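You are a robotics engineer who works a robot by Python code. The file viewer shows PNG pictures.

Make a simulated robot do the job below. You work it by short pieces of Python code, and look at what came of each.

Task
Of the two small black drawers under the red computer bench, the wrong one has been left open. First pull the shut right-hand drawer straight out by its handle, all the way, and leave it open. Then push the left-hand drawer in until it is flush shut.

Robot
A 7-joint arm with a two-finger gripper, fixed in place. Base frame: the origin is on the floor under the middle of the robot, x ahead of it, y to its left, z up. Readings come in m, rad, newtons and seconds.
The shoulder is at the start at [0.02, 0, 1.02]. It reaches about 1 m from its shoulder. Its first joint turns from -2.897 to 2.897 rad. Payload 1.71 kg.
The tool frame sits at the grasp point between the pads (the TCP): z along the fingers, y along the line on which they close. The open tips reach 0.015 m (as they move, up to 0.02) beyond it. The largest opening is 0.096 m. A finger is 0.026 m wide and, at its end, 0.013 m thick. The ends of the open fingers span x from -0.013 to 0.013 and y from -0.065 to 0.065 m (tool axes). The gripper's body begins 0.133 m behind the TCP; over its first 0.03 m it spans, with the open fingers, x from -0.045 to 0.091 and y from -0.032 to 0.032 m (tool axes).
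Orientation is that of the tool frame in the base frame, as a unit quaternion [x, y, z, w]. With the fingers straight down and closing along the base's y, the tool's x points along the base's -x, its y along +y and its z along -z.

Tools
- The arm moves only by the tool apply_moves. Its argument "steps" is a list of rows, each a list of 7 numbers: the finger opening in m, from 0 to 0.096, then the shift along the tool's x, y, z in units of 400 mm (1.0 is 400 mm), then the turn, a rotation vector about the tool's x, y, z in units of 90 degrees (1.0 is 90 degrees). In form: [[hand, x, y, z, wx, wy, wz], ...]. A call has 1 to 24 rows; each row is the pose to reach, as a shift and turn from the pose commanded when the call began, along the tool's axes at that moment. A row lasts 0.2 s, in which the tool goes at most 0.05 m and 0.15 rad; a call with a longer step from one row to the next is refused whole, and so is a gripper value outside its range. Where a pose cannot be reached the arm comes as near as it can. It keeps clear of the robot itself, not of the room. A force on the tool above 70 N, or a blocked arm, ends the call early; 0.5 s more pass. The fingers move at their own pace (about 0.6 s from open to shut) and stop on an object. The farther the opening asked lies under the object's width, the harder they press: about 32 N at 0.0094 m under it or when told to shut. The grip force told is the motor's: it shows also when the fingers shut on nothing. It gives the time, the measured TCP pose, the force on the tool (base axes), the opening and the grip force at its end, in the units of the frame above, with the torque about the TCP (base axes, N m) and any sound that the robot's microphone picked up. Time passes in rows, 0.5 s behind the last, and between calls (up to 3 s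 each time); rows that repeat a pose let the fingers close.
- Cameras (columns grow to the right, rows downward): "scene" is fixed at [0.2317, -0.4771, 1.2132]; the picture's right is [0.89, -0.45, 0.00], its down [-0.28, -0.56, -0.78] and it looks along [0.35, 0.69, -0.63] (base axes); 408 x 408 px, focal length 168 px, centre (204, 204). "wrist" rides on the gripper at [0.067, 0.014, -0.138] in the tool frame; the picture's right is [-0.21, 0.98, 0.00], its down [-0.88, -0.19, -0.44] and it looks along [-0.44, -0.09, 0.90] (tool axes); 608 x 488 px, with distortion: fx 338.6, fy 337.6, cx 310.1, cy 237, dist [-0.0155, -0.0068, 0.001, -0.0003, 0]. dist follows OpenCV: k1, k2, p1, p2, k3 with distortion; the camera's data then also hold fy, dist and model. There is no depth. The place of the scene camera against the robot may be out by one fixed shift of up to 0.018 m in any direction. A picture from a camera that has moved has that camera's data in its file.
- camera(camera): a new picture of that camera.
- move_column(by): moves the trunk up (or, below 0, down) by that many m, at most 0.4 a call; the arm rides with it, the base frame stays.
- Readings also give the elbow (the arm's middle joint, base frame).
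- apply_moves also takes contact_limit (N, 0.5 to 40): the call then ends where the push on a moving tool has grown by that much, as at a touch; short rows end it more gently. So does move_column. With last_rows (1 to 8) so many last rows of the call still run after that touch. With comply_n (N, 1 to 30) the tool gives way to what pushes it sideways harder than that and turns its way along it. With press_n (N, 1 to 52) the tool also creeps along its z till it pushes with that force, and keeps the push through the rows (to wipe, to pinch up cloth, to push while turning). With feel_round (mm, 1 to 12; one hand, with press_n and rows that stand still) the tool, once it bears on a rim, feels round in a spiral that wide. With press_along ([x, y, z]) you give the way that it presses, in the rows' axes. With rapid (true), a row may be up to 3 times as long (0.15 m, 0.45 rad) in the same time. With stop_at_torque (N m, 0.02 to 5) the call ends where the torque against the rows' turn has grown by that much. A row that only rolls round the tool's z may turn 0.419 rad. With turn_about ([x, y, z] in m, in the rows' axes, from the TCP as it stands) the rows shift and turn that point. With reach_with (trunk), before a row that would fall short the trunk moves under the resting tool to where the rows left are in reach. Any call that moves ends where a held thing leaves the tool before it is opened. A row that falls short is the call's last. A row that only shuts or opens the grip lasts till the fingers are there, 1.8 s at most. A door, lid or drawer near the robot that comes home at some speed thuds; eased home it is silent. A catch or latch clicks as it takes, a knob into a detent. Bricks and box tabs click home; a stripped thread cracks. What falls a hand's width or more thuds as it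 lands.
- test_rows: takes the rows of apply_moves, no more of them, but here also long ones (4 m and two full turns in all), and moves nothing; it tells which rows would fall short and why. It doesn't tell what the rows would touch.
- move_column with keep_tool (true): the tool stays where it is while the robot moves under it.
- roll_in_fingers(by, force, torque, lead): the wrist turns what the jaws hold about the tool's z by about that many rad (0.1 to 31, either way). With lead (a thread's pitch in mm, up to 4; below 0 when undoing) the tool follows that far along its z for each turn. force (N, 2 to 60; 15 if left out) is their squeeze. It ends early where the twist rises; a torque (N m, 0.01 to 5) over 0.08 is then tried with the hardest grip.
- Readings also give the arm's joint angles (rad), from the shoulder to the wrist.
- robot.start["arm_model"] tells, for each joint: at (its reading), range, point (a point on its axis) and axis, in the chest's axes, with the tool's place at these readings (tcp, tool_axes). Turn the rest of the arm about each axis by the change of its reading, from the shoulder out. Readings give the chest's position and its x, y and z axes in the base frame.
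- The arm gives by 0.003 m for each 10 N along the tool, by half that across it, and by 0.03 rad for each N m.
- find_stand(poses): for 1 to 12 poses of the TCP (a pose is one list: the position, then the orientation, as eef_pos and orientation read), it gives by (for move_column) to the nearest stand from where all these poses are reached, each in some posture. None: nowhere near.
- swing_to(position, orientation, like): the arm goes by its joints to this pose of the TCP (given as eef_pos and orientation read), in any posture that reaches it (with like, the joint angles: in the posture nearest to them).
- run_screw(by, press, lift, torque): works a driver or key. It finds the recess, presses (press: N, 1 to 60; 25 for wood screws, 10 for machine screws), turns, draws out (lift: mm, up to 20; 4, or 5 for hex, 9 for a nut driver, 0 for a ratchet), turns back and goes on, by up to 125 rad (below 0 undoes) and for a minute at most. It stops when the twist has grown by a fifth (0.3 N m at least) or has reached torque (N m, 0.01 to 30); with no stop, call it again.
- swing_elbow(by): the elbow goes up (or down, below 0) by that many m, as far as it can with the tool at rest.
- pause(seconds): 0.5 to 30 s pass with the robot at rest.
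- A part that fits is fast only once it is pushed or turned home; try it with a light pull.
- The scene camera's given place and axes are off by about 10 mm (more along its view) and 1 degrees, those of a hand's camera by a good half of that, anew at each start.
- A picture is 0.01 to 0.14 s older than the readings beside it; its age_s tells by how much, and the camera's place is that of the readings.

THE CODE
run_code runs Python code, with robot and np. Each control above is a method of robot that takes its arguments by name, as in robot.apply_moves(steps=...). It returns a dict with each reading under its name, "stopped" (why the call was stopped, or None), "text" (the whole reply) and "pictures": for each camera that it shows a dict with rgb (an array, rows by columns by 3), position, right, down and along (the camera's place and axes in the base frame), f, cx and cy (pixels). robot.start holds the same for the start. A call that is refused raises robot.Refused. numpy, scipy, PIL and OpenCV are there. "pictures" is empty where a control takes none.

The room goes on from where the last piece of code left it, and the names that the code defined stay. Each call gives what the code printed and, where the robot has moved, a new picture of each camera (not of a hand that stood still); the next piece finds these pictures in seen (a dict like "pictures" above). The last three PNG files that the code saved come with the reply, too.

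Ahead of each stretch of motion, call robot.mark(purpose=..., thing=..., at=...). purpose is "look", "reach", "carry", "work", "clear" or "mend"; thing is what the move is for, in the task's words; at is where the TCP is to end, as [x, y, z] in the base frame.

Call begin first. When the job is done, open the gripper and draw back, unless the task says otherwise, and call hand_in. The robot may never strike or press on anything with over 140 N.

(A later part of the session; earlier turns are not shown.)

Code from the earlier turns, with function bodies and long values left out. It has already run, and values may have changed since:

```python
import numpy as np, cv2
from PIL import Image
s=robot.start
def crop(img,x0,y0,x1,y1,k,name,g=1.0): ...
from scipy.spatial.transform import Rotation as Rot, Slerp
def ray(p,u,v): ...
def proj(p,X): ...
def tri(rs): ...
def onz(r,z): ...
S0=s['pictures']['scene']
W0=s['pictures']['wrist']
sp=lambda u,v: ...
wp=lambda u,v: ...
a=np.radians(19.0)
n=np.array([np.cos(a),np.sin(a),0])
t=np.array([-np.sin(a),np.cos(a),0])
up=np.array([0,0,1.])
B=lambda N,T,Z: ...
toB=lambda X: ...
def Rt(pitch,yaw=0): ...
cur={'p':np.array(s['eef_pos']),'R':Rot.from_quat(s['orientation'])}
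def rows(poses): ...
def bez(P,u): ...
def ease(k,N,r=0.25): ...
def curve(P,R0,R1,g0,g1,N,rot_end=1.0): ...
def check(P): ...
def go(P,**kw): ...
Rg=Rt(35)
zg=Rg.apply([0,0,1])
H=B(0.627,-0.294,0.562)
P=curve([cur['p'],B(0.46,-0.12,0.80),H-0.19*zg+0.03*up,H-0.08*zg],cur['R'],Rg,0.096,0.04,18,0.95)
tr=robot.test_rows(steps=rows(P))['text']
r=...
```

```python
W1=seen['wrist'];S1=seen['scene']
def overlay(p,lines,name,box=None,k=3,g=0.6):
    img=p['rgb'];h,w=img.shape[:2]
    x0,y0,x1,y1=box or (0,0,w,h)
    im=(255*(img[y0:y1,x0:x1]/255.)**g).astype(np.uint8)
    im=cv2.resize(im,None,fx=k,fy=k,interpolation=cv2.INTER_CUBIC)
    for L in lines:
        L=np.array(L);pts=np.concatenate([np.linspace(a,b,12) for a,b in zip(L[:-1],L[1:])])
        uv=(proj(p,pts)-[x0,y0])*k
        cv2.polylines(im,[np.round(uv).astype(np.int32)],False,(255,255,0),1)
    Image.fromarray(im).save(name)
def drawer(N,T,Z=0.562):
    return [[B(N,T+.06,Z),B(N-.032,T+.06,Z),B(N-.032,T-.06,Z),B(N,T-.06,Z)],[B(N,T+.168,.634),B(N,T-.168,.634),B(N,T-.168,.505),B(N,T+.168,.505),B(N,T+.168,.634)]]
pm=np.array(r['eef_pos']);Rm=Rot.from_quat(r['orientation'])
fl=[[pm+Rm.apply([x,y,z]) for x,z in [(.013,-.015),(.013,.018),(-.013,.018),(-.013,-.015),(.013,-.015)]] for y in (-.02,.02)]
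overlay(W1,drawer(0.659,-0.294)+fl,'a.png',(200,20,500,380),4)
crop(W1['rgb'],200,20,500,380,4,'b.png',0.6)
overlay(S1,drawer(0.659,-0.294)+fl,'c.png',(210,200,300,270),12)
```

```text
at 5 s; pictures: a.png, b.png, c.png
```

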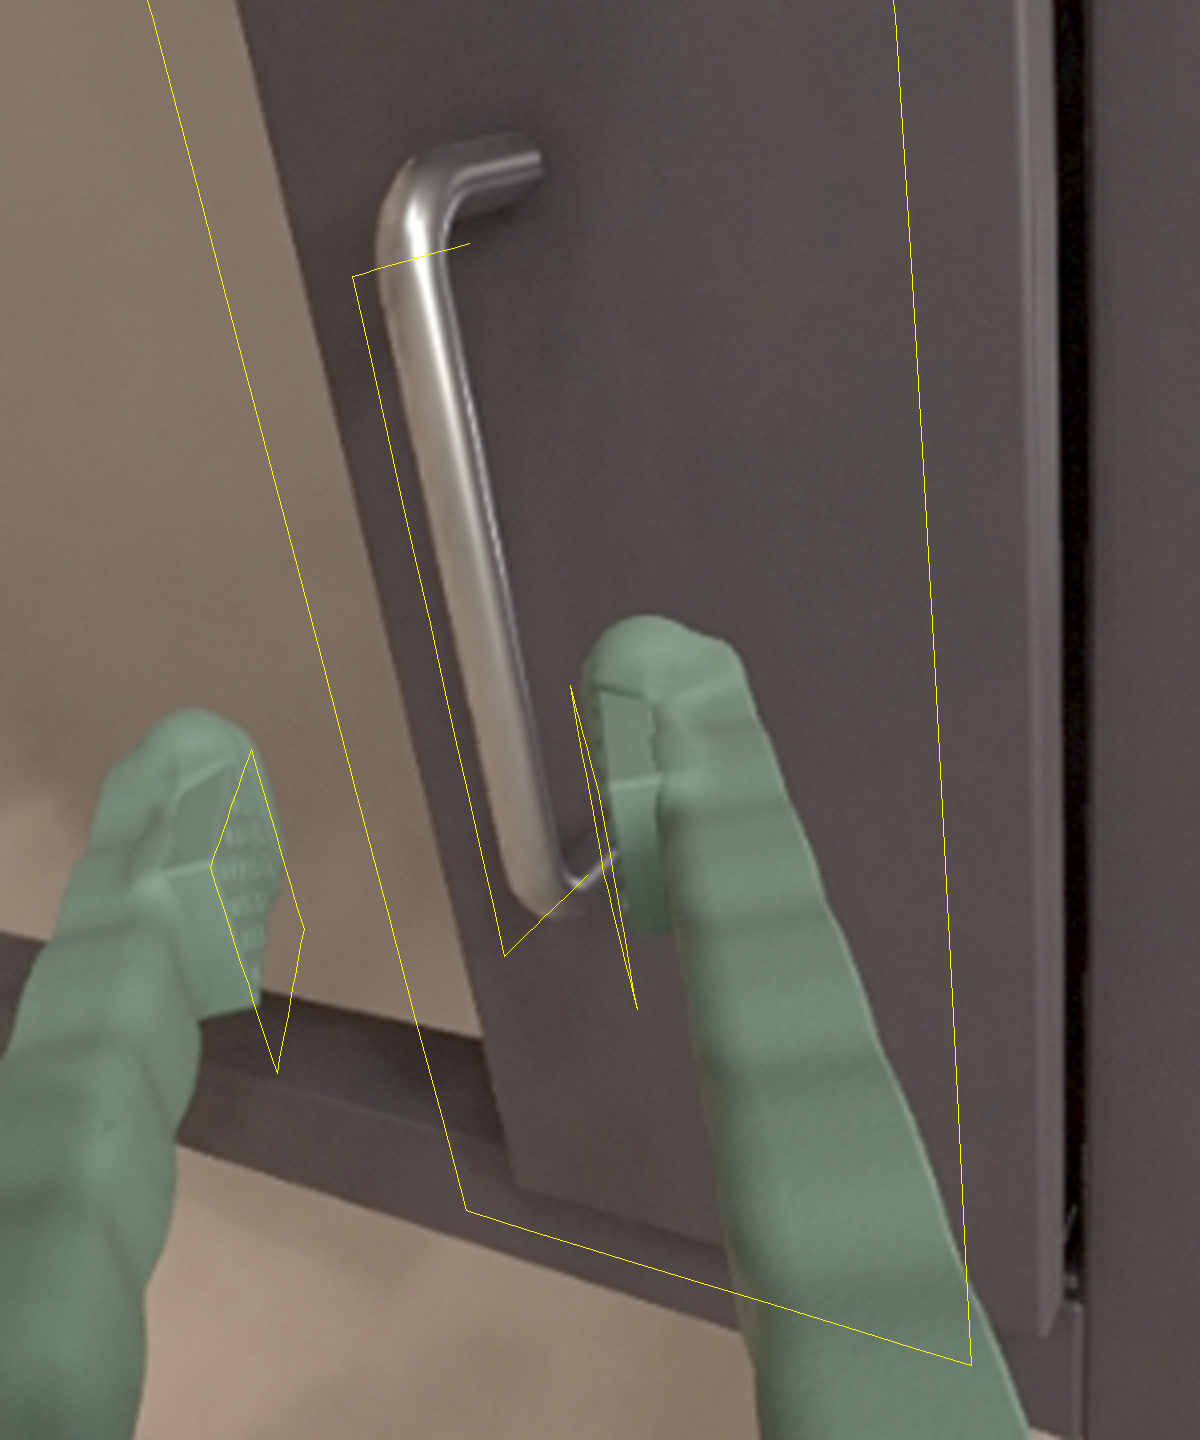

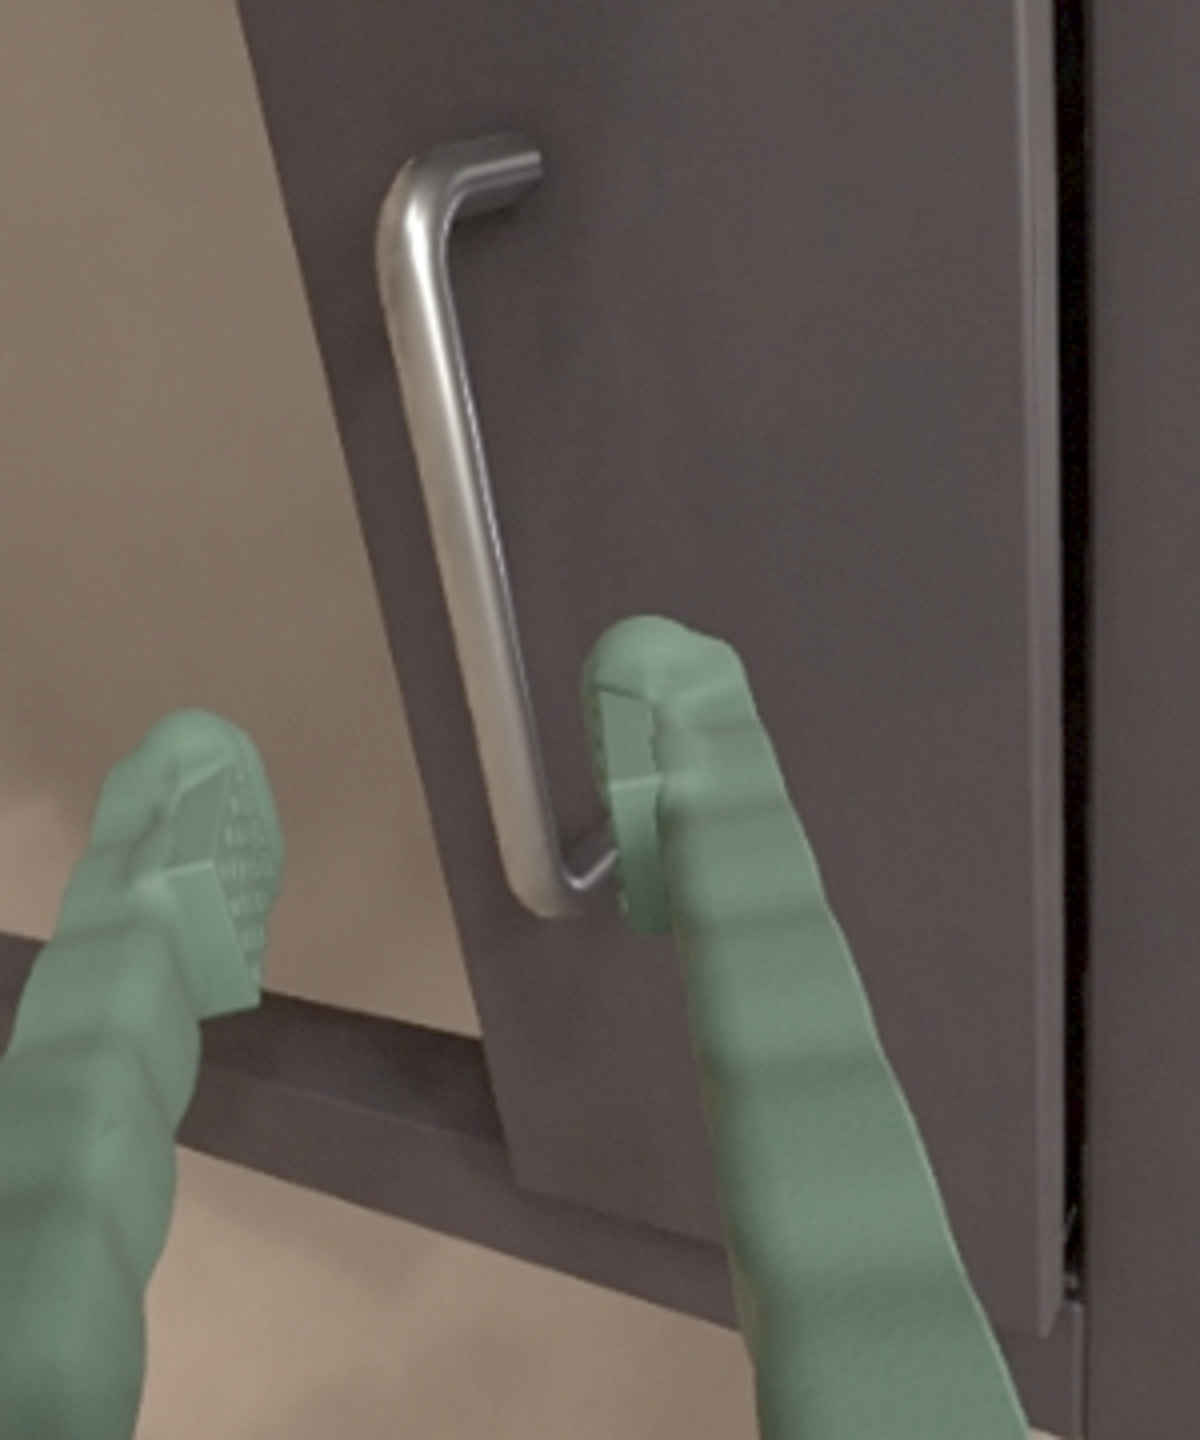

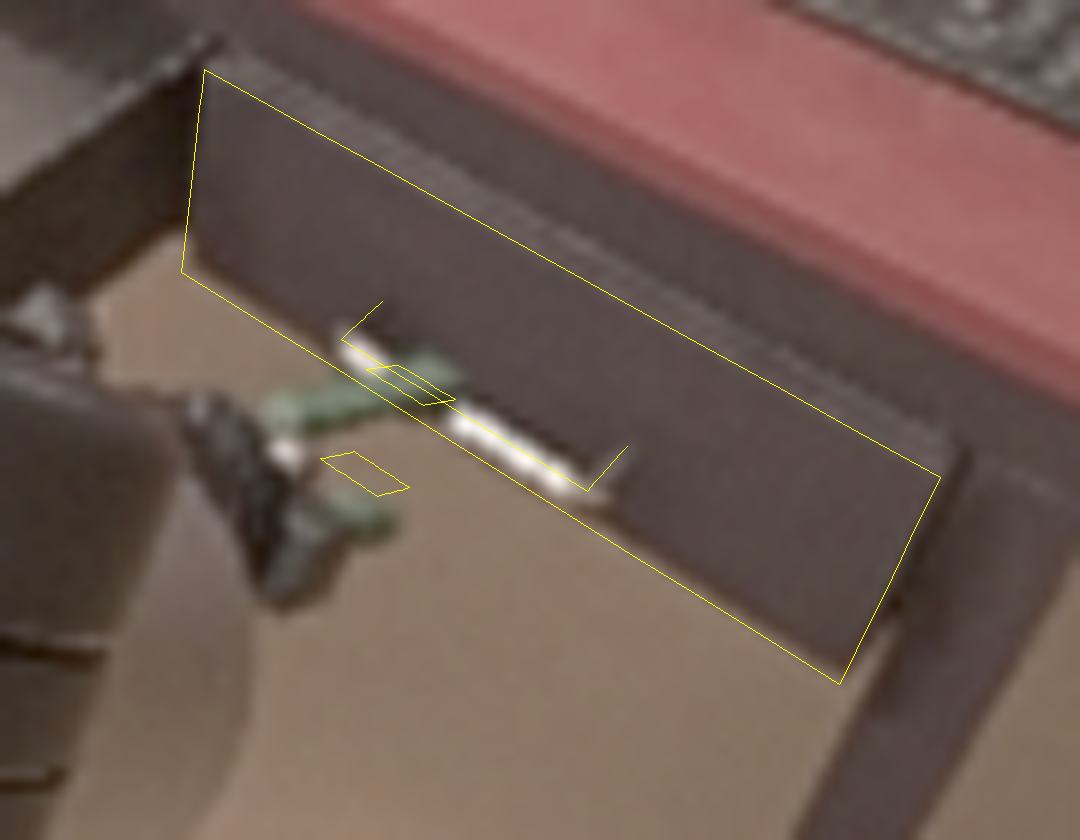

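```python
from scipy.optimize import least_squares
def adj(p,e):
    M=np.stack([p['right'],p['down'],p['along']],1); U,_,Vt=np.linalg.svd(M);M=U@Vt
    M2=M@Rot.from_rotvec(e[3:]).as_matrix()
    q=dict(p);q['position']=np.array(p['position'])+M@e[:3];q['right'],q['down'],q['along']=M2.T
    return q
names=['a','NR','TR','NL','TL','w','zt','zb','zh','hl','so','fx','fz0','fz1']
x0=np.r_[np.radians(19),.659,-.294,.455,.047,.168,.634,.505,.562,.06,.032,.013,-.018,-.015,np.zeros(12)]
p0=np.array(s['eef_pos']);R0=Rot.from_quat(s['orientation']);p1=pm;R1=Rm
c0=lambda u,v:(100+u/4,100+v/4); c1=lambda u,v:(200+u/4,20+v/4); cs=lambda u,v:(215+u/14,195+v/14)
extra=[]
def res(x,show=False):
    m=dict(zip(names,x));ew=x[14:20];es=x[20:26]
    nn=np.array([np.cos(m['a']),np.sin(m['a']),0]);tt=np.cross(up,nn)
    def D(d,dn,dt,z): return (m['N'+d]+dn)*nn+(m['T'+d]+dt)*tt+z*up
    w0,w1,sc_=adj(W0,ew),adj(W1,ew),adj(S0,es)
    w,zt,zb,zh,hl,so=[m[k] for k in('w','zt','zb','zh','hl','so')]
    out=[]
    def pt(c,X,uv,sg): out.extend((proj(c,X)[0]-uv)/sg)
    def ln(c,X,Y,uv,sg):
        o,d=ray(c,*uv);N_=np.cross(X-o,Y-o);N_/=np.linalg.norm(N_);out.append(N_@d*c['f']/sg)
    pt(w0,D('L',0,w,zt),c0(1192,143),1);pt(w0,D('L',0,-w,zt),c0(78,782),1);pt(w0,D('L',0,w,zb),c0(1094,67),1)
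    pt(w0,D('L',0,hl,zh),c0(785,281),1.2);pt(w0,D('L',0,-hl,zh),c0(456,480),1.2)
    for uv in (c0(660,228),c0(450,358)): ln(w0,D('L',-so,hl,zh),D('L',-so,-hl,zh),uv,1)
    pt(w0,D('R',0,w,zt),(227.4,403),1.2);pt(w0,D('R',0,-w,zt),(61,473.6),2)
    pt(w1,D('R',0,-w,zt),c1(1040,1338),1);pt(w1,D('R',0,-w,zb),c1(517,1186),1)
    ln(w1,D('R',0,w,zt),D('R',0,-w,zt),c1(1018,10),1);ln(w1,D('R',0,w,zb),D('R',0,-w,zb),c1(238,5),1)
    pt(w1,D('R',0,hl,zh),c1(518,166),1.5)
    for uv in (c1(418,320),c1(519,800)): ln(w1,D('R',-so,hl,zh),D('R',-so,-hl,zh),uv,0.7)
    ln(w1,D('R',0,hl,zh),D('R',-so,hl,zh),c1(465,180),1);ln(w1,D('R',0,-hl,zh),D('R',-so,-hl,zh),c1(600,872),1.5)
    for X,uv in [(D('L',0,w,zt),sp(168,283)),(D('L',0,w,zb),sp(188,412)),(D('L',0,-w,zt),sp(480,515)),(D('L',0,-w,zb),sp(481,645)),(D('L',0,hl,zh),sp(250,433)),(D('L',0,-hl,zh),sp(357,516)),
                 (D('R',0,w,zt),cs(168,150)),(D('R',0,-w,zt),cs(1022,620)),(D('R',0,w,zb),cs(155,375)),(D('R',0,-w,zb),cs(910,860)),(D('R',0,-hl,zh),cs(665,598))]: pt(sc_,X,uv,0.8)
    ln(sc_,D('R',-so,hl,zh),D('R',-so,-hl,zh),cs(470,555),0.7)
    for c,p,R,g,fz,uvs in [(w0,p0,R0,.0962,m['fz0'],[(201.25,249.5),(409.25,209.25)]),(w1,p1,R1,.0398,m['fz1'],[(252.75,236),(352.5,216.25)])]:
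        for sg,uv in zip((-1,1),uvs): pt(c,p+R.apply([m['fx'],sg*g/2,fz]),uv,1.5)
    pt(sc_,p0+R0.apply([0,-.054,.012]),sp(168,198),1);pt(sc_,p0+R0.apply([0,.054,.012]),sp(120,113),1)
    pt(sc_,p1+R1.apply([0,.026,.015]),(210+438/12,200+368/12),1);pt(sc_,p1+R1.apply([0,-.026,.015]),(210+372/12,200+510/12),1)
    for f in extra: f(m,D,ew,es,pt,ln)
    out.extend(ew/np.r_[[.004]*3,[.008]*3]);out.extend(es/np.r_[[.012]*3,[.015]*3])
    out.append((m['fx']-.011)/.003)
    return np.array(out)
f=least_squares(res,x0,x_scale=0.01)
sd=np.sqrt(np.diag(np.linalg.inv(f.jac.T@f.jac)))
for k,v,e in zip(names,f.x,sd): print(k,round(v,4),round(e,4))
print(np.degrees(f.x[0]),f.x[14:20],f.x[20:26]);print(np.round(f.fun,1))
m=dict(zip(names,f.x));nn=np.array([np.cos(m['a']),np.sin(m['a']),0]);tt=np.cross(up,nn)
Hn=(m['NR']-m['so'])*nn+m['TR']*tt+m['zh']*up
print(Hn,toB(Hn),'tool',Rm.inv().apply(Hn-pm))
```

```text
a 0.3275 0.0051
NR 0.6566 0.0021
TR -0.2843 0.0032
NL 0.4546 0.0014
TL 0.0511 0.0027
w 0.164 0.0009
zt 0.6523 0.0015
zb 0.5282 0.0018
zh 0.5767 0.0016
hl 0.06 0.0009
so 0.0322 0.0008
fx 0.0057 0.0016
fz0 -0.0074 0.0027
fz1 -0.0061 0.0029
18.765947212913147 [ 0.0027  0.0004 -0.0045 -0.0145 -0.0055 -0.0001] [ 0.0032 -0.0041  0.004   0.0072 -0.0077 -0.0024]
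[ 0.  -0.  -0.6 -0.5  0.4 -0.5  1.   1.1 -1.1  1.2  0.  -0.1 -0.5  1.
  0.3 -1.   0.1  0.1  0.5 -0.5 -0.6 -0.3 -0.6  0.5  0.3 -0.3  0.2 -0.7
 -1.9 -0.1 -0.8  0.1 -1.1 -0.8 -0.6  0.3  1.  -0.7  1.4 -0.5  0.4 -0.7
  0.1 -0.5 -0.7  0.1  0.  -0.3 -0.3 -0.4 -0.1 -0.5 -1.2  3.8 -1.6  3.4
  0.1 -5.3  2.2  0.8  0.4  1.   1.   0.3  2.5  0.8  0.2  0.7  0.1 -1.1
 -1.8 -0.7 -0.   0.3 -0.3  0.3  0.5 -0.5 -0.2 -1.8]
[ 0.6826 -0.0683  0.5767] [ 0.6232 -0.2868  0.5767] tool [0.0082 0.0106 0.0697]
at 5 s; pictures: none, as the robot has not moved
```

```python
def res2(x):
    o=res(x[:26]); o=np.delete(o,np.s_[51:59])
    ew=x[14:20];m=dict(zip(names,x));out=[]
    for c,p,R,g,fz,dy,uvs in [(adj(W0,ew),p0,R0,.0962,m['fz0'],x[26],[(201.25,249.5),(409.25,209.25)]),(adj(W1,ew),p1,R1,.0398,m['fz1'],x[27],[(252.75,236),(352.5,216.25)])]:
        for sg,uv in zip((-1,1),uvs): out.extend((proj(c,p+R.apply([m['fx'],sg*(g/2+dy),fz]))[0]-uv)/1.0)
    return np.r_[o,out,(m['fz0']+.012)/.006,(m['fz1']+.009)/.006]
f=least_squares(res2,np.r_[x0,0,0],x_scale=0.01)
sd=np.sqrt(np.diag(np.linalg.inv(f.jac.T@f.jac)))
for k,v,e in zip(names,f.x,sd): print(k,round(v,4),round(e,4))
print(np.degrees(f.x[0]),f.x[14:20],f.x[20:26],f.x[26:]);print(np.round(f.fun,1))
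m=dict(zip(names,f.x));nn=np.array([np.cos(m['a']),np.sin(m['a']),0]);tt=np.cross(up,nn)
Hn=(m['NR']-m['so'])*nn+m['TR']*tt+m['zh']*up
print(Hn,toB(Hn),'tool',Rm.inv().apply(Hn-pm))
```

```text
a 0.3267 0.0048
NR 0.6577 0.0021
TR -0.2854 0.0031
NL 0.4558 0.0015
TL 0.05 0.0026
w 0.1637 0.0008
zt 0.6499 0.0017
zb 0.5262 0.002
zh 0.5746 0.0018
hl 0.0598 0.0009
so 0.0323 0.0008
fx 0.0088 0.002
fz0 -0.0174 0.0035
fz1 -0.0124 0.0036
18.72132711605719 [ 0.0019  0.0012 -0.0012 -0.0144 -0.0056  0.0007] [ 0.0027 -0.0036  0.0046  0.0062 -0.0057 -0.0021] [-0.0058  0.0015]
[ 0.  -0.1 -0.5 -0.6  0.4 -0.5  0.9  1.2 -1.   1.1 -0.  -0.1 -0.5  1.1
  0.3 -0.9  0.3  0.2  0.5 -0.4 -0.7 -0.3 -0.6  0.4  0.3 -0.2  0.1 -0.8
 -1.7  0.1 -0.7  0.2 -0.9 -0.7 -0.5  0.4  1.2 -0.6  1.6 -0.5  0.5 -0.5
  0.1 -0.4 -0.6  0.2 -0.  -0.3 -0.3 -0.4 -0.1  0.5  0.1  0.7  0.7  0.
  2.2  0.6 -0.1  0.5  0.3 -0.3 -1.8 -0.7  0.1  0.2 -0.3  0.4  0.4 -0.4
 -0.1 -0.7  2.  -0.3  1.9  0.3 -1.8 -0.3 -1.6  0.  -0.9 -0.6]
[ 0.684  -0.0695  0.5746] [ 0.6241 -0.2884  0.5746] tool [0.0067 0.0095 0.0716]
at 5 s; pictures: none, as the robot has not moved
```

```python
n,t=nn,tt
Rg=Rt(35);zg=Rg.apply([0,0,1]);H=Hn.copy()
G=H-0.003*zg
P=curve([cur['p'],H-0.04*zg,G],cur['R'],Rg,0.04,0.028,7)
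robot.mark(purpose='reach',thing='handle of the right-hand drawer',at=G.tolist())
r=go(P)
W2=robot.camera(camera='wrist')['pictures']['wrist'];p2=np.array(r['eef_pos']);R2=Rot.from_quat(r['orientation'])
def drawer(N,T):
    Z=m['zh'];w=m['w'];so=m['so'];hl=m['hl']
    return [[B(N,T+hl,Z),B(N-so,T+hl,Z),B(N-so,T-hl,Z),B(N,T-hl,Z)],[B(N,T+w,m['zt']),B(N,T-w,m['zt']),B(N,T-w,m['zb']),B(N,T+w,m['zb']),B(N,T+w,m['zt'])]]
ew=f.x[14:20];es=f.x[20:26]
overlay(adj(W2,ew),drawer(m['NR'],m['TR']),'a.png',(150,40,560,440),3)
```

```text
t: 6.6
eef_pos: [0.6823, -0.0719, 0.5779]
orientation: [0.515, 0.723, 0.376, 0.267]
wrist_force: [-0.5, 0.1, -0.7]
moment: [0.04, 0.0, -0.01]
finger_gap: 0.0281
grasp_force: 0.0
joint angles: [0.878, 1.595, 0.75, 1.684, -0.428, -0.468, 0.634]
elbow: [0.2964, -0.2909, 0.9817]
joints allow a turn about the tool's z of: [3.84, -5.934]
trunk travel left (down, up): [-0.099, 0.287]
chest position: [0.0179, 0.0006, 1.0187]
chest axes: [[0.9999, -0.0001, -0.0166], [0.0001, 1.0, 0.0001], [0.0166, -0.0001, 0.9999]]
bench coords [ 0.6231 -0.2871  0.5779]
at 7 s; pictures: scene, wrist, a.png
```

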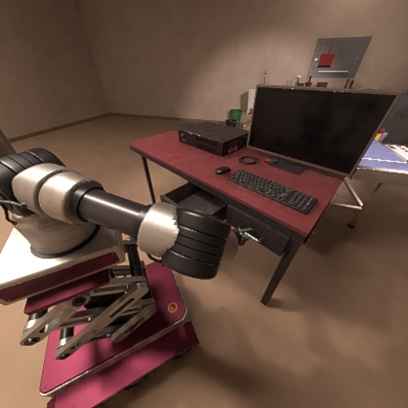

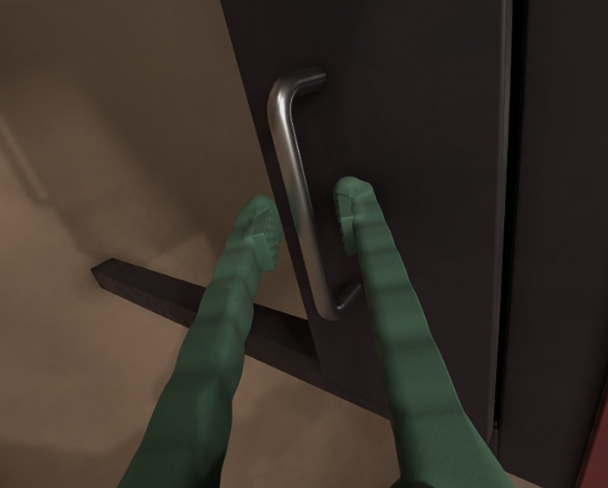

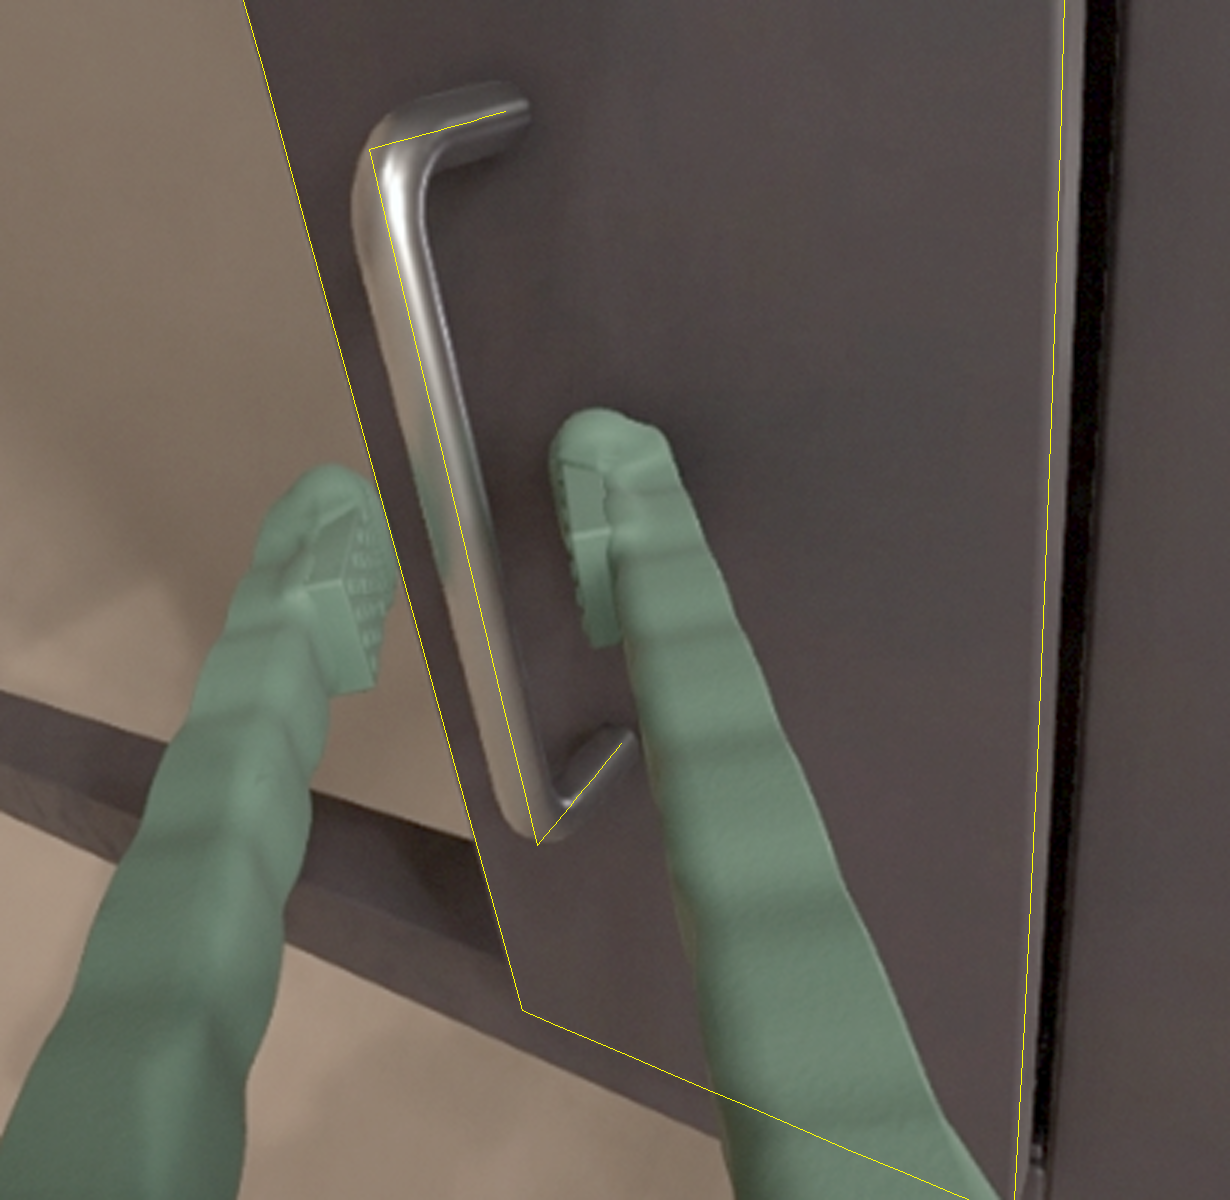

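```python
G=H-0.001*zg-0.0005*up
robot.mark(purpose='reach',thing='handle of the right-hand drawer',at=G.tolist())
r=go([(0.0,G,Rg)]*2)
print(robot.test_rows(steps=rows([(0,G-d*n,Rg) for d in np.arange(0.03,0.37,0.03)]))['text'])
crop(r['pictures']['wrist']['rgb'],220,120,400,330,5,'a.png',0.6)
```

```text
t: 7.1
eef_pos: [0.6824, -0.0706, 0.5758]
orientation: [0.519, 0.72, 0.374, 0.268]
wrist_force: [-3.1, -1.3, 1.9]
moment: [0.02, -0.01, -0.04]
finger_gap: 0.0062
grasp_force: 31.0
joint angles: [0.871, 1.593, 0.747, 1.684, -0.415, -0.478, 0.635]
elbow: [0.2984, -0.2935, 0.9804]
joints allow a turn about the tool's z of: [3.84, -5.934]
trunk travel left (down, up): [-0.099, 0.287]
chest position: [0.0176, 0.0005, 1.0187]
chest axes: [[0.9999, -0.0001, -0.0162], [0.0001, 1.0, 0.0001], [0.0162, -0.0001, 0.9999]]
bench coords [ 0.6236 -0.2859  0.5758]
every row is in reach
Traceback (most recent call last):
  File "code10", line 6, in <module>
    crop(r['pictures']['wrist']['rgb'],220,120,400,330,5,'a.png',0.6)
         ~~~~~~~~~~~~~^^^^^^^^^
KeyError: 'wrist'
at 7 s; pictures: scene, wrist
```

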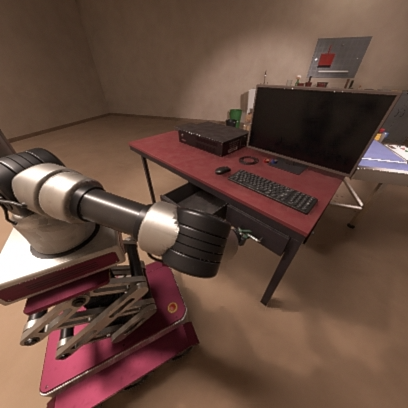

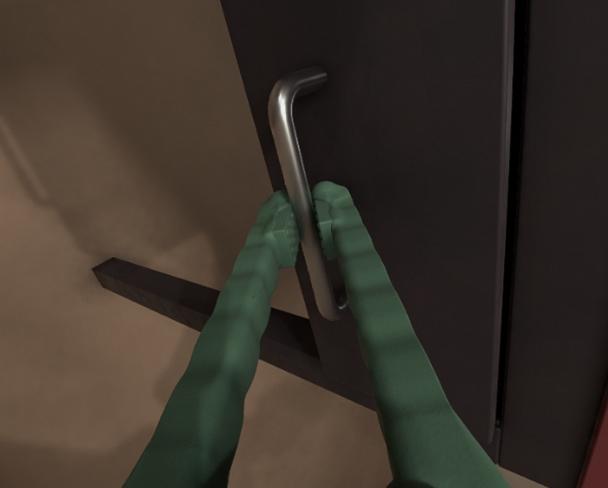

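```python
G0=G.copy()
N=14
P=[(0.0,G0-0.18*ease(k,N,0.3)*n,Rg) for k in range(1,N+1)]
robot.mark(purpose='work',thing='right-hand drawer',at=P[-1][1].tolist())
r=go(P,comply_n=10)
print('F bench',toB(np.array(r['wrist_force'])), (Rg.inv()*cur['R']).as_rotvec())
```

```text
t: 10.4
eef_pos: [0.513, -0.1288, 0.5765]
orientation: [0.519, 0.719, 0.375, 0.27]
wrist_force: [2.6, 1.6, 3.0]
moment: [-0.06, -0.09, -0.22]
finger_gap: 0.0062
grasp_force: 31.4
joint angles: [1.251, 1.581, 0.623, 2.065, -0.658, -0.604, 0.555]
elbow: [0.1676, -0.3757, 0.9848]
joints allow a turn about the tool's z of: [4.014, -5.585]
trunk travel left (down, up): [-0.099, 0.287]
chest position: [0.0179, 0.0007, 1.0187]
chest axes: [[0.9999, -0.0001, -0.0165], [0.0001, 1.0, -0.0001], [0.0165, 0.0001, 0.9999]]
bench coords [ 0.4445 -0.2866  0.5765]
F bench [2.976  0.6808 3.    ] [-0.0008 -0.0043  0.0042]
at 10 s; pictures: scene, wrist
```

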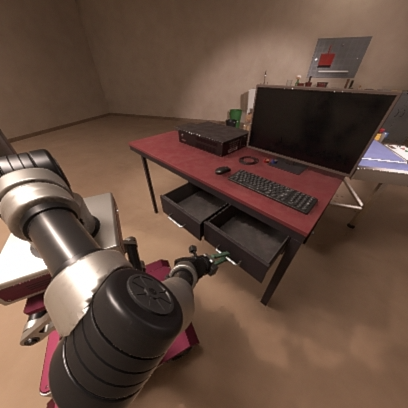

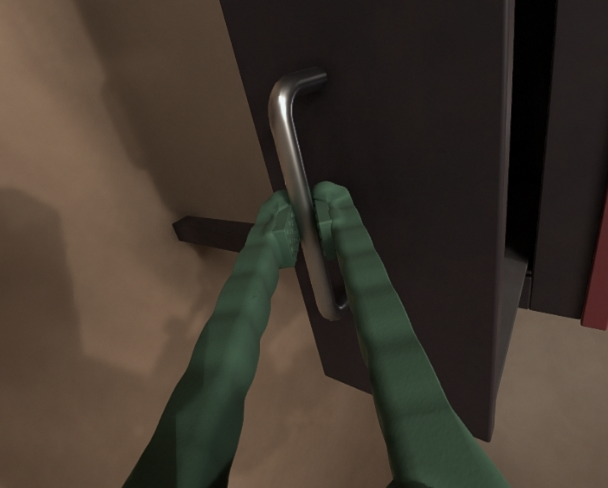

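```python
q=cur['p'].copy()
P=[(0.0,q-d*n,cur['R']) for d in np.arange(1,25)*0.006]
print(robot.test_rows(steps=rows(P))['text'])
robot.mark(purpose='work',thing='right-hand drawer',at=P[-1][1].tolist())
r=go(P,contact_limit=12)
print('F bench',toB(np.array(r['wrist_force'])),'out',(G0-np.array(r['eef_pos']))@n)
```

```text
every row is in reach
t: 16.6
eef_pos: [0.3773, -0.1739, 0.5764]
orientation: [0.519, 0.719, 0.376, 0.268]
wrist_force: [2.1, -0.6, 2.8]
moment: [-0.04, -0.04, -0.1]
finger_gap: 0.0062
grasp_force: 30.9
joint angles: [1.625, 1.571, 0.497, 2.208, -0.993, -0.51, 0.565]
elbow: [0.0184, -0.4021, 0.9852]
joints allow a turn about the tool's z of: [4.712, -4.712]
trunk travel left (down, up): [-0.099, 0.287]
chest position: [0.0177, 0.0006, 1.0187]
chest axes: [[0.9999, 0.0, -0.0164], [0.0, 1.0, 0.0], [0.0164, 0.0, 0.9999]]
bench coords [ 0.3015 -0.2858  0.5764]
F bench [ 1.7963 -1.2423  2.8   ] out 0.3231157218324047
at 17 s; pictures: scene, wrist
```

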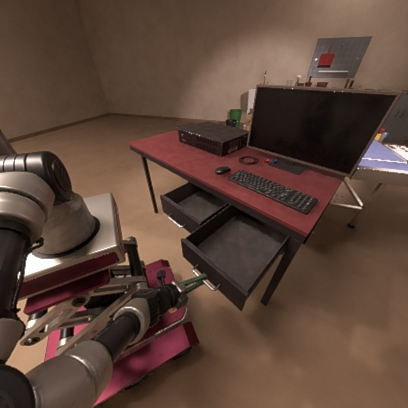

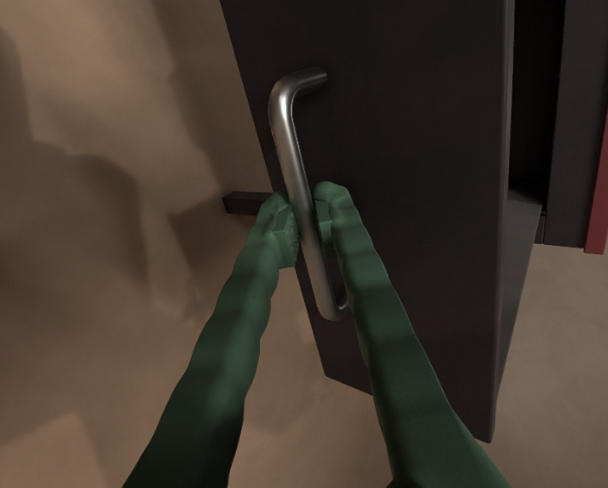

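```python
Sa=adj(S0,es)
def sym(a,b):
    zs=np.linspace(0.2,1.0,801);e=[abs(onz(ray(Sa,*a),z)[1]+onz(ray(Sa,*b),z)[1]) for z in zs];z=zs[np.argmin(e)]
    return onz(ray(Sa,*a),z),onz(ray(Sa,*b),z)
print('platform',sym((111,192.7),(119.3,242.7)))
print('crossbar',sym((390/3,722/3),(425/3,875/3)))
def ony(r_,y): o,d=r_;return o+d*(y-o[1])/d[1]
print('plat bottom',ony(ray(Sa,372/3,785/3),-0.128),'box',ony(ray(Sa,328/3,848/3),-0.10))
print('cam',seen['wrist']['position'],'wrist',cur['p']-0.257*zg)
for d in (0.04,0.08,0.12,0.16):
    print(d,robot.test_rows(steps=rows([(0,cur['p']-d*k/8*n,cur['R']) for k in range(1,9)]))['text'])
crop(seen['scene']['rgb'],60,170,310,370,5,'a.png',0.6)
crop(S0['rgb'],0,170,250,400,5,'b.png',0.6)
```

```text
platform (array([0.1615, 0.1286, 0.867 ]), array([ 0.1664, -0.1273,  0.867 ]))
crossbar (array([0.1575, 0.1287, 0.601 ]), array([ 0.162 , -0.1288,  0.601 ]))
plat bottom [ 0.1561 -0.128   0.7898] box [ 0.0852 -0.1     0.6833]
cam [ 0.2572 -0.1423  0.6677] wrist [ 0.1772 -0.2426  0.7239]
0.04 every row is in reach
0.08 every row is in reach
0.12 every row is in reach
0.16 every row is in reach
at 17 s; pictures: scene, wrist, a.png, b.png
```

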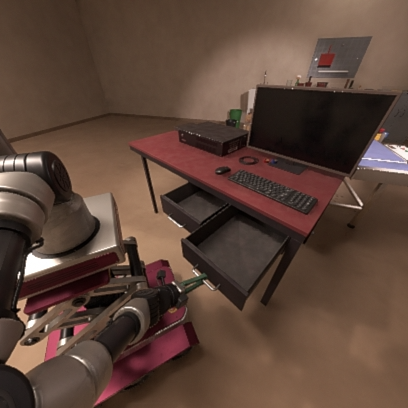

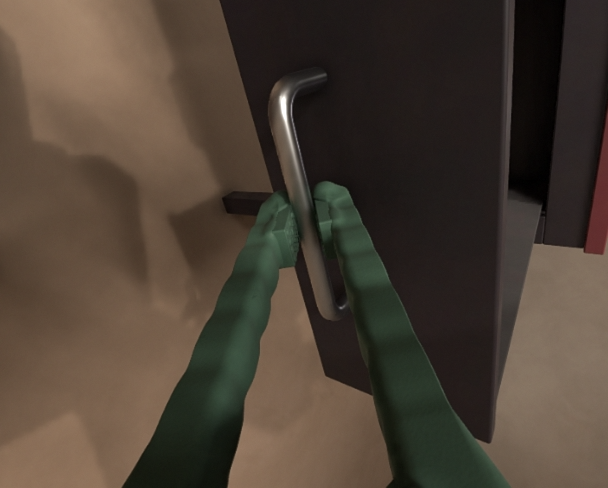

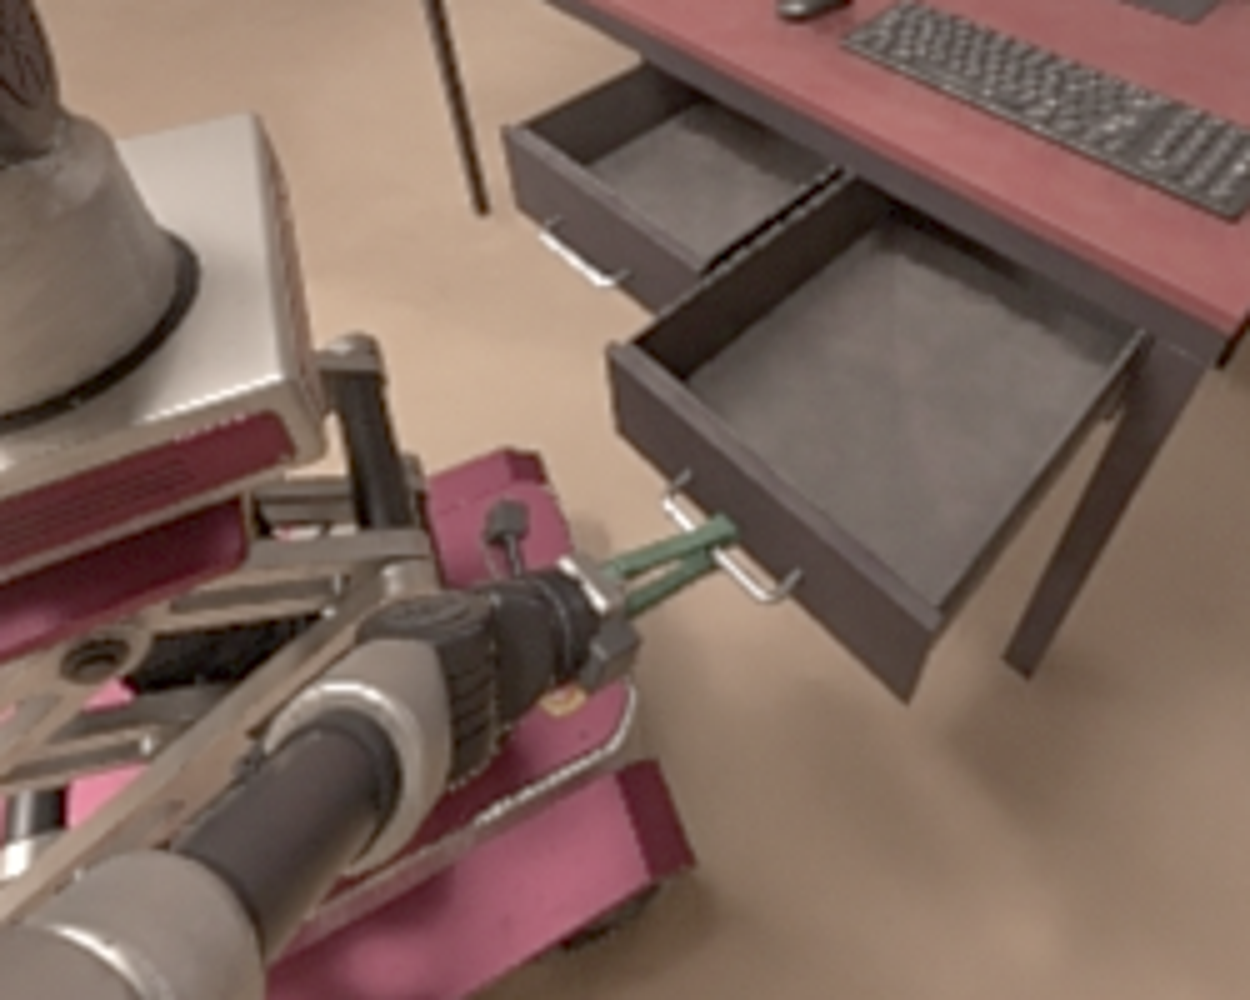

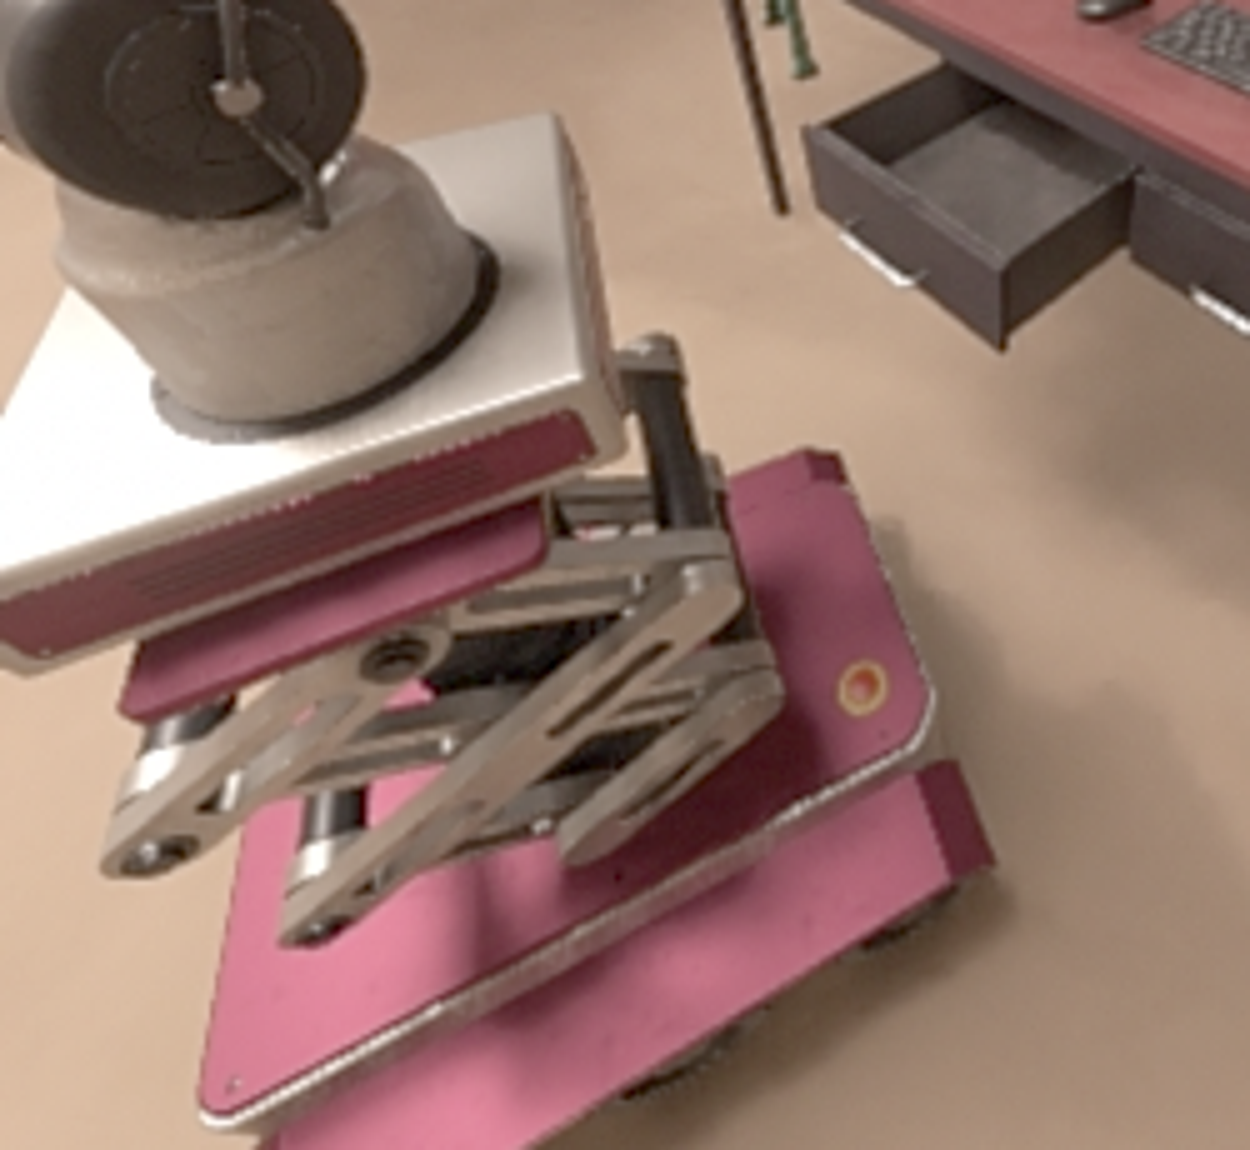

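```python
q=cur['p'].copy()
P=[(0.0,q-d*n,cur['R']) for d in np.arange(1,21)*0.005]
robot.mark(purpose='work',thing='right-hand drawer',at=P[-1][1].tolist())
r=go(P,contact_limit=12)
print('F bench',toB(np.array(r['wrist_force'])),'out',(G0-np.array(r['eef_pos']))@n)
```

```text
t: 17.9
eef_pos: [0.3693, -0.1757, 0.5757]
orientation: [0.52, 0.719, 0.377, 0.267]
wrist_force: [1.1, 0.1, 3.3]
moment: [-0.08, -0.05, -0.13]
finger_gap: 0.0062
grasp_force: 31.8
joint angles: [1.651, 1.571, 0.494, 2.21, -1.019, -0.496, 0.572]
elbow: [0.006, -0.403, 0.9856]
joints allow a turn about the tool's z of: [4.712, -4.712]
trunk travel left (down, up): [-0.099, 0.287]
chest position: [0.0177, 0.0006, 1.0187]
chest axes: [[0.9999, 0.0, -0.0164], [0.0, 1.0, 0.0], [0.0164, 0.0, 0.9999]]
stopped in row 4: the force on the tool changed by as much as was asked; the commanded pose now lies on the row's line, as far along as the tool got
bench coords [ 0.2934 -0.2849  0.5757]
F bench [ 1.0739 -0.2584  3.3   ] out 0.33127018678383474
at 18 s; pictures: scene, wrist
```

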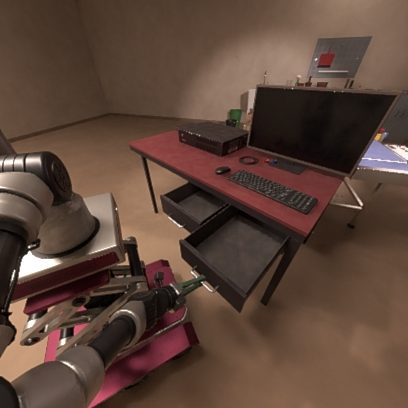

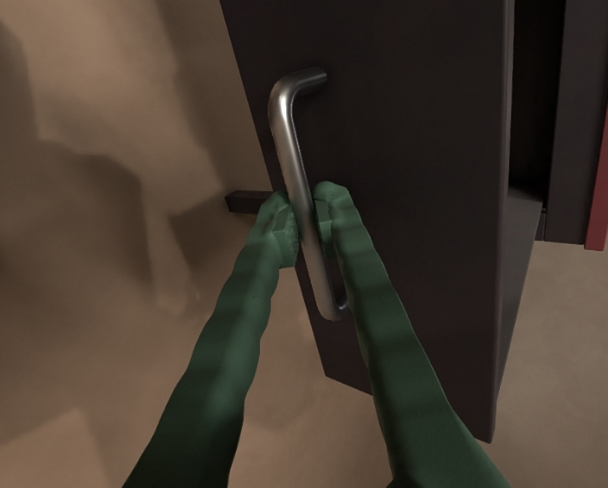

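```python
qe=cur['p'].copy();Re=cur['R'];S_end=seen['scene'];W_end=seen['wrist']
P=[(0.0,qe-d*n,Re) for d in (0.003,0.0055)]
robot.mark(purpose='work',thing='right-hand drawer',at=P[-1][1].tolist())
r=go(P)
print('F bench',toB(np.array(r['wrist_force'])),'out',(G0-np.array(r['eef_pos']))@n)
```

```text
t: 18.7
eef_pos: [0.3693, -0.1757, 0.5756]
orientation: [0.518, 0.719, 0.377, 0.268]
wrist_force: [13.9, 5.9, 3.2]
moment: [0.11, -0.02, 0.09]
finger_gap: 0.0062
grasp_force: 31.8
joint angles: [1.658, 1.574, 0.496, 2.208, -1.03, -0.49, 0.576]
elbow: [0.0041, -0.401, 0.9852]
joints allow a turn about the tool's z of: [4.712, -4.712]
trunk travel left (down, up): [-0.099, 0.287]
chest position: [0.0174, -0.0003, 1.0192]
chest axes: [[0.9999, 0.0, -0.0172], [0.0, 1.0, -0.0003], [0.0172, 0.0003, 0.9999]]
bench coords [ 0.2934 -0.2849  0.5756]
F bench [15.0583  1.1264  3.2   ] out 0.33127018678383474
at 19 s; pictures: scene, wrist
```

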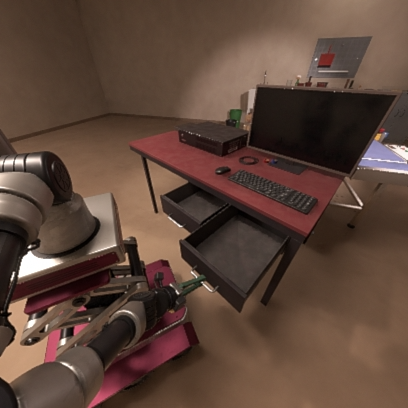

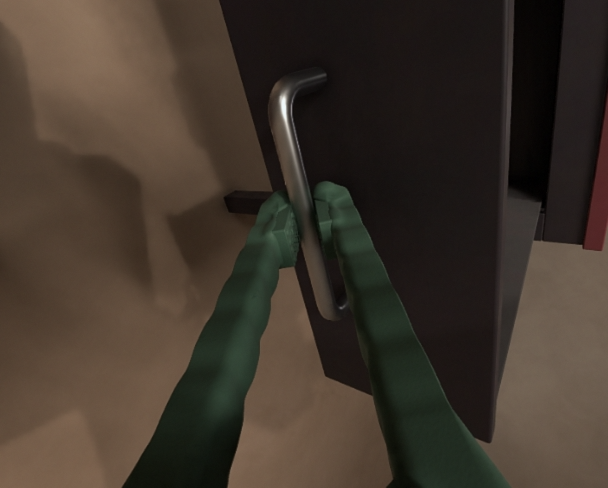

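```python
from scipy.interpolate import CubicSpline
print(toB(cur['p']))
def spline(Wp,N,g0,g1):
    Wp=np.array(Wp,float);sc_=np.array([1,1,1,0.004])
    L=np.r_[0,np.cumsum(np.linalg.norm(np.diff(Wp*sc_,axis=0),axis=1))]
    c=CubicSpline(L,Wp,bc_type='natural');out=[]
    for k in range(1,N+1):
        e=ease(k,N,0.22);v=c(e*L[-1]);out.append((g0 if e<0.25 else g1,B(*v[:3]),Rt(v[3])))
    return out
def boxd(X,lo,hi): return np.linalg.norm(np.maximum(0,np.maximum(np.array(lo)-X,X-np.array(hi))))
Pc=[(0.03,cur['p'],cur['R'])]+[(0.03,cur['p']-d*zg,Rg) for d in (0.008,0.022,0.033,0.037)]
b=toB(Pc[-1][1]);print(b)
Pr=spline([[*b,35],[0.268,-0.275,0.67,49],[0.335,-0.23,0.708,63],[0.41,-0.12,0.708,71],[0.419,0.0,0.675,69],[0.422,0.05,0.618,66]],19,0.03,0.0)
for g,p,R in Pc+Pr:
    w=p-0.257*R.apply([0,0,1]);c=p+R.apply([0.085,0.014,-0.145])
    print(g,toB(p),'sh %.3f wrist-plat %.3f cam-plat %.3f'%(np.linalg.norm(w-[0.021,0,1.019]),boxd(w,[-.15,-.13,.785],[.17,.13,.87]),boxd(c,[-.15,-.13,.785],[.17,.13,.87])))
print(robot.test_rows(steps=rows(Pc+Pr))['text'])
print(robot.test_rows(steps=rows(Pc[-1:]+Pr+[(0,B(N_,0.05,0.618),Rt(pp)) for N_,pp in [(0.5,63),(0.58,59),(0.65,56)]]))['text'],check(Pc+Pr))
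```

```text
[ 0.2879 -0.2849  0.5757]
[ 0.2576 -0.2849  0.5969]
0.03 [ 0.2879 -0.2849  0.5757] sh 0.410 wrist-plat 0.131 cam-plat 0.130
0.03 [ 0.2813 -0.2849  0.5803] sh 0.406 wrist-plat 0.130 cam-plat 0.123
0.03 [ 0.2698 -0.2849  0.5883] sh 0.399 wrist-plat 0.130 cam-plat 0.112
0.03 [ 0.2608 -0.2849  0.5946] sh 0.394 wrist-plat 0.131 cam-plat 0.103
0.03 [ 0.2576 -0.2849  0.5969] sh 0.392 wrist-plat 0.131 cam-plat 0.100
0.03 [ 0.2575 -0.2847  0.6007] sh 0.388 wrist-plat 0.129 cam-plat 0.095
0.03 [ 0.2573 -0.2841  0.612 ] sh 0.375 wrist-plat 0.123 cam-plat 0.083
0.03 [ 0.2578 -0.2828  0.6303] sh 0.356 wrist-plat 0.117 cam-plat 0.065
0.03 [ 0.2614 -0.2795  0.654 ] sh 0.333 wrist-plat 0.109 cam-plat 0.056
0.03 [ 0.2731 -0.2719  0.6771] sh 0.314 wrist-plat 0.095 cam-plat 0.072
0.0 [ 0.294  -0.2592  0.6935] sh 0.306 wrist-plat 0.095 cam-plat 0.099
0.0 [ 0.3198 -0.2418  0.7042] sh 0.306 wrist-plat 0.114 cam-plat 0.128
0.0 [ 0.3464 -0.22    0.7101] sh 0.313 wrist-plat 0.144 cam-plat 0.154
0.0 [ 0.3706 -0.1942  0.7123] sh 0.322 wrist-plat 0.170 cam-plat 0.176
0.0 [ 0.391  -0.1648  0.7117] sh 0.330 wrist-plat 0.188 cam-plat 0.190
0.0 [ 0.4062 -0.1319  0.7091] sh 0.334 wrist-plat 0.195 cam-plat 0.197
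0.0 [ 0.4151 -0.0962  0.7054] sh 0.332 wrist-plat 0.192 cam-plat 0.195
0.0 [ 0.4185 -0.0594  0.6994] sh 0.328 wrist-plat 0.180 cam-plat 0.186
0.0 [ 0.419  -0.0245  0.6885] sh 0.324 wrist-plat 0.163 cam-plat 0.180
0.0 [0.4191 0.0057 0.6706] sh 0.325 wrist-plat 0.143 cam-plat 0.178
0.0 [0.42   0.0266 0.6495] sh 0.331 wrist-plat 0.128 cam-plat 0.180
0.0 [0.4211 0.0398 0.6323] sh 0.339 wrist-plat 0.120 cam-plat 0.183
0.0 [0.4218 0.0475 0.6216] sh 0.344 wrist-plat 0.117 cam-plat 0.186
0.0 [0.422 0.05  0.618] sh 0.346 wrist-plat 0.116 cam-plat 0.188
every row is in reach
every row is in reach [0.0374 0.0936]
at 19 s; pictures: scene, wrist
```

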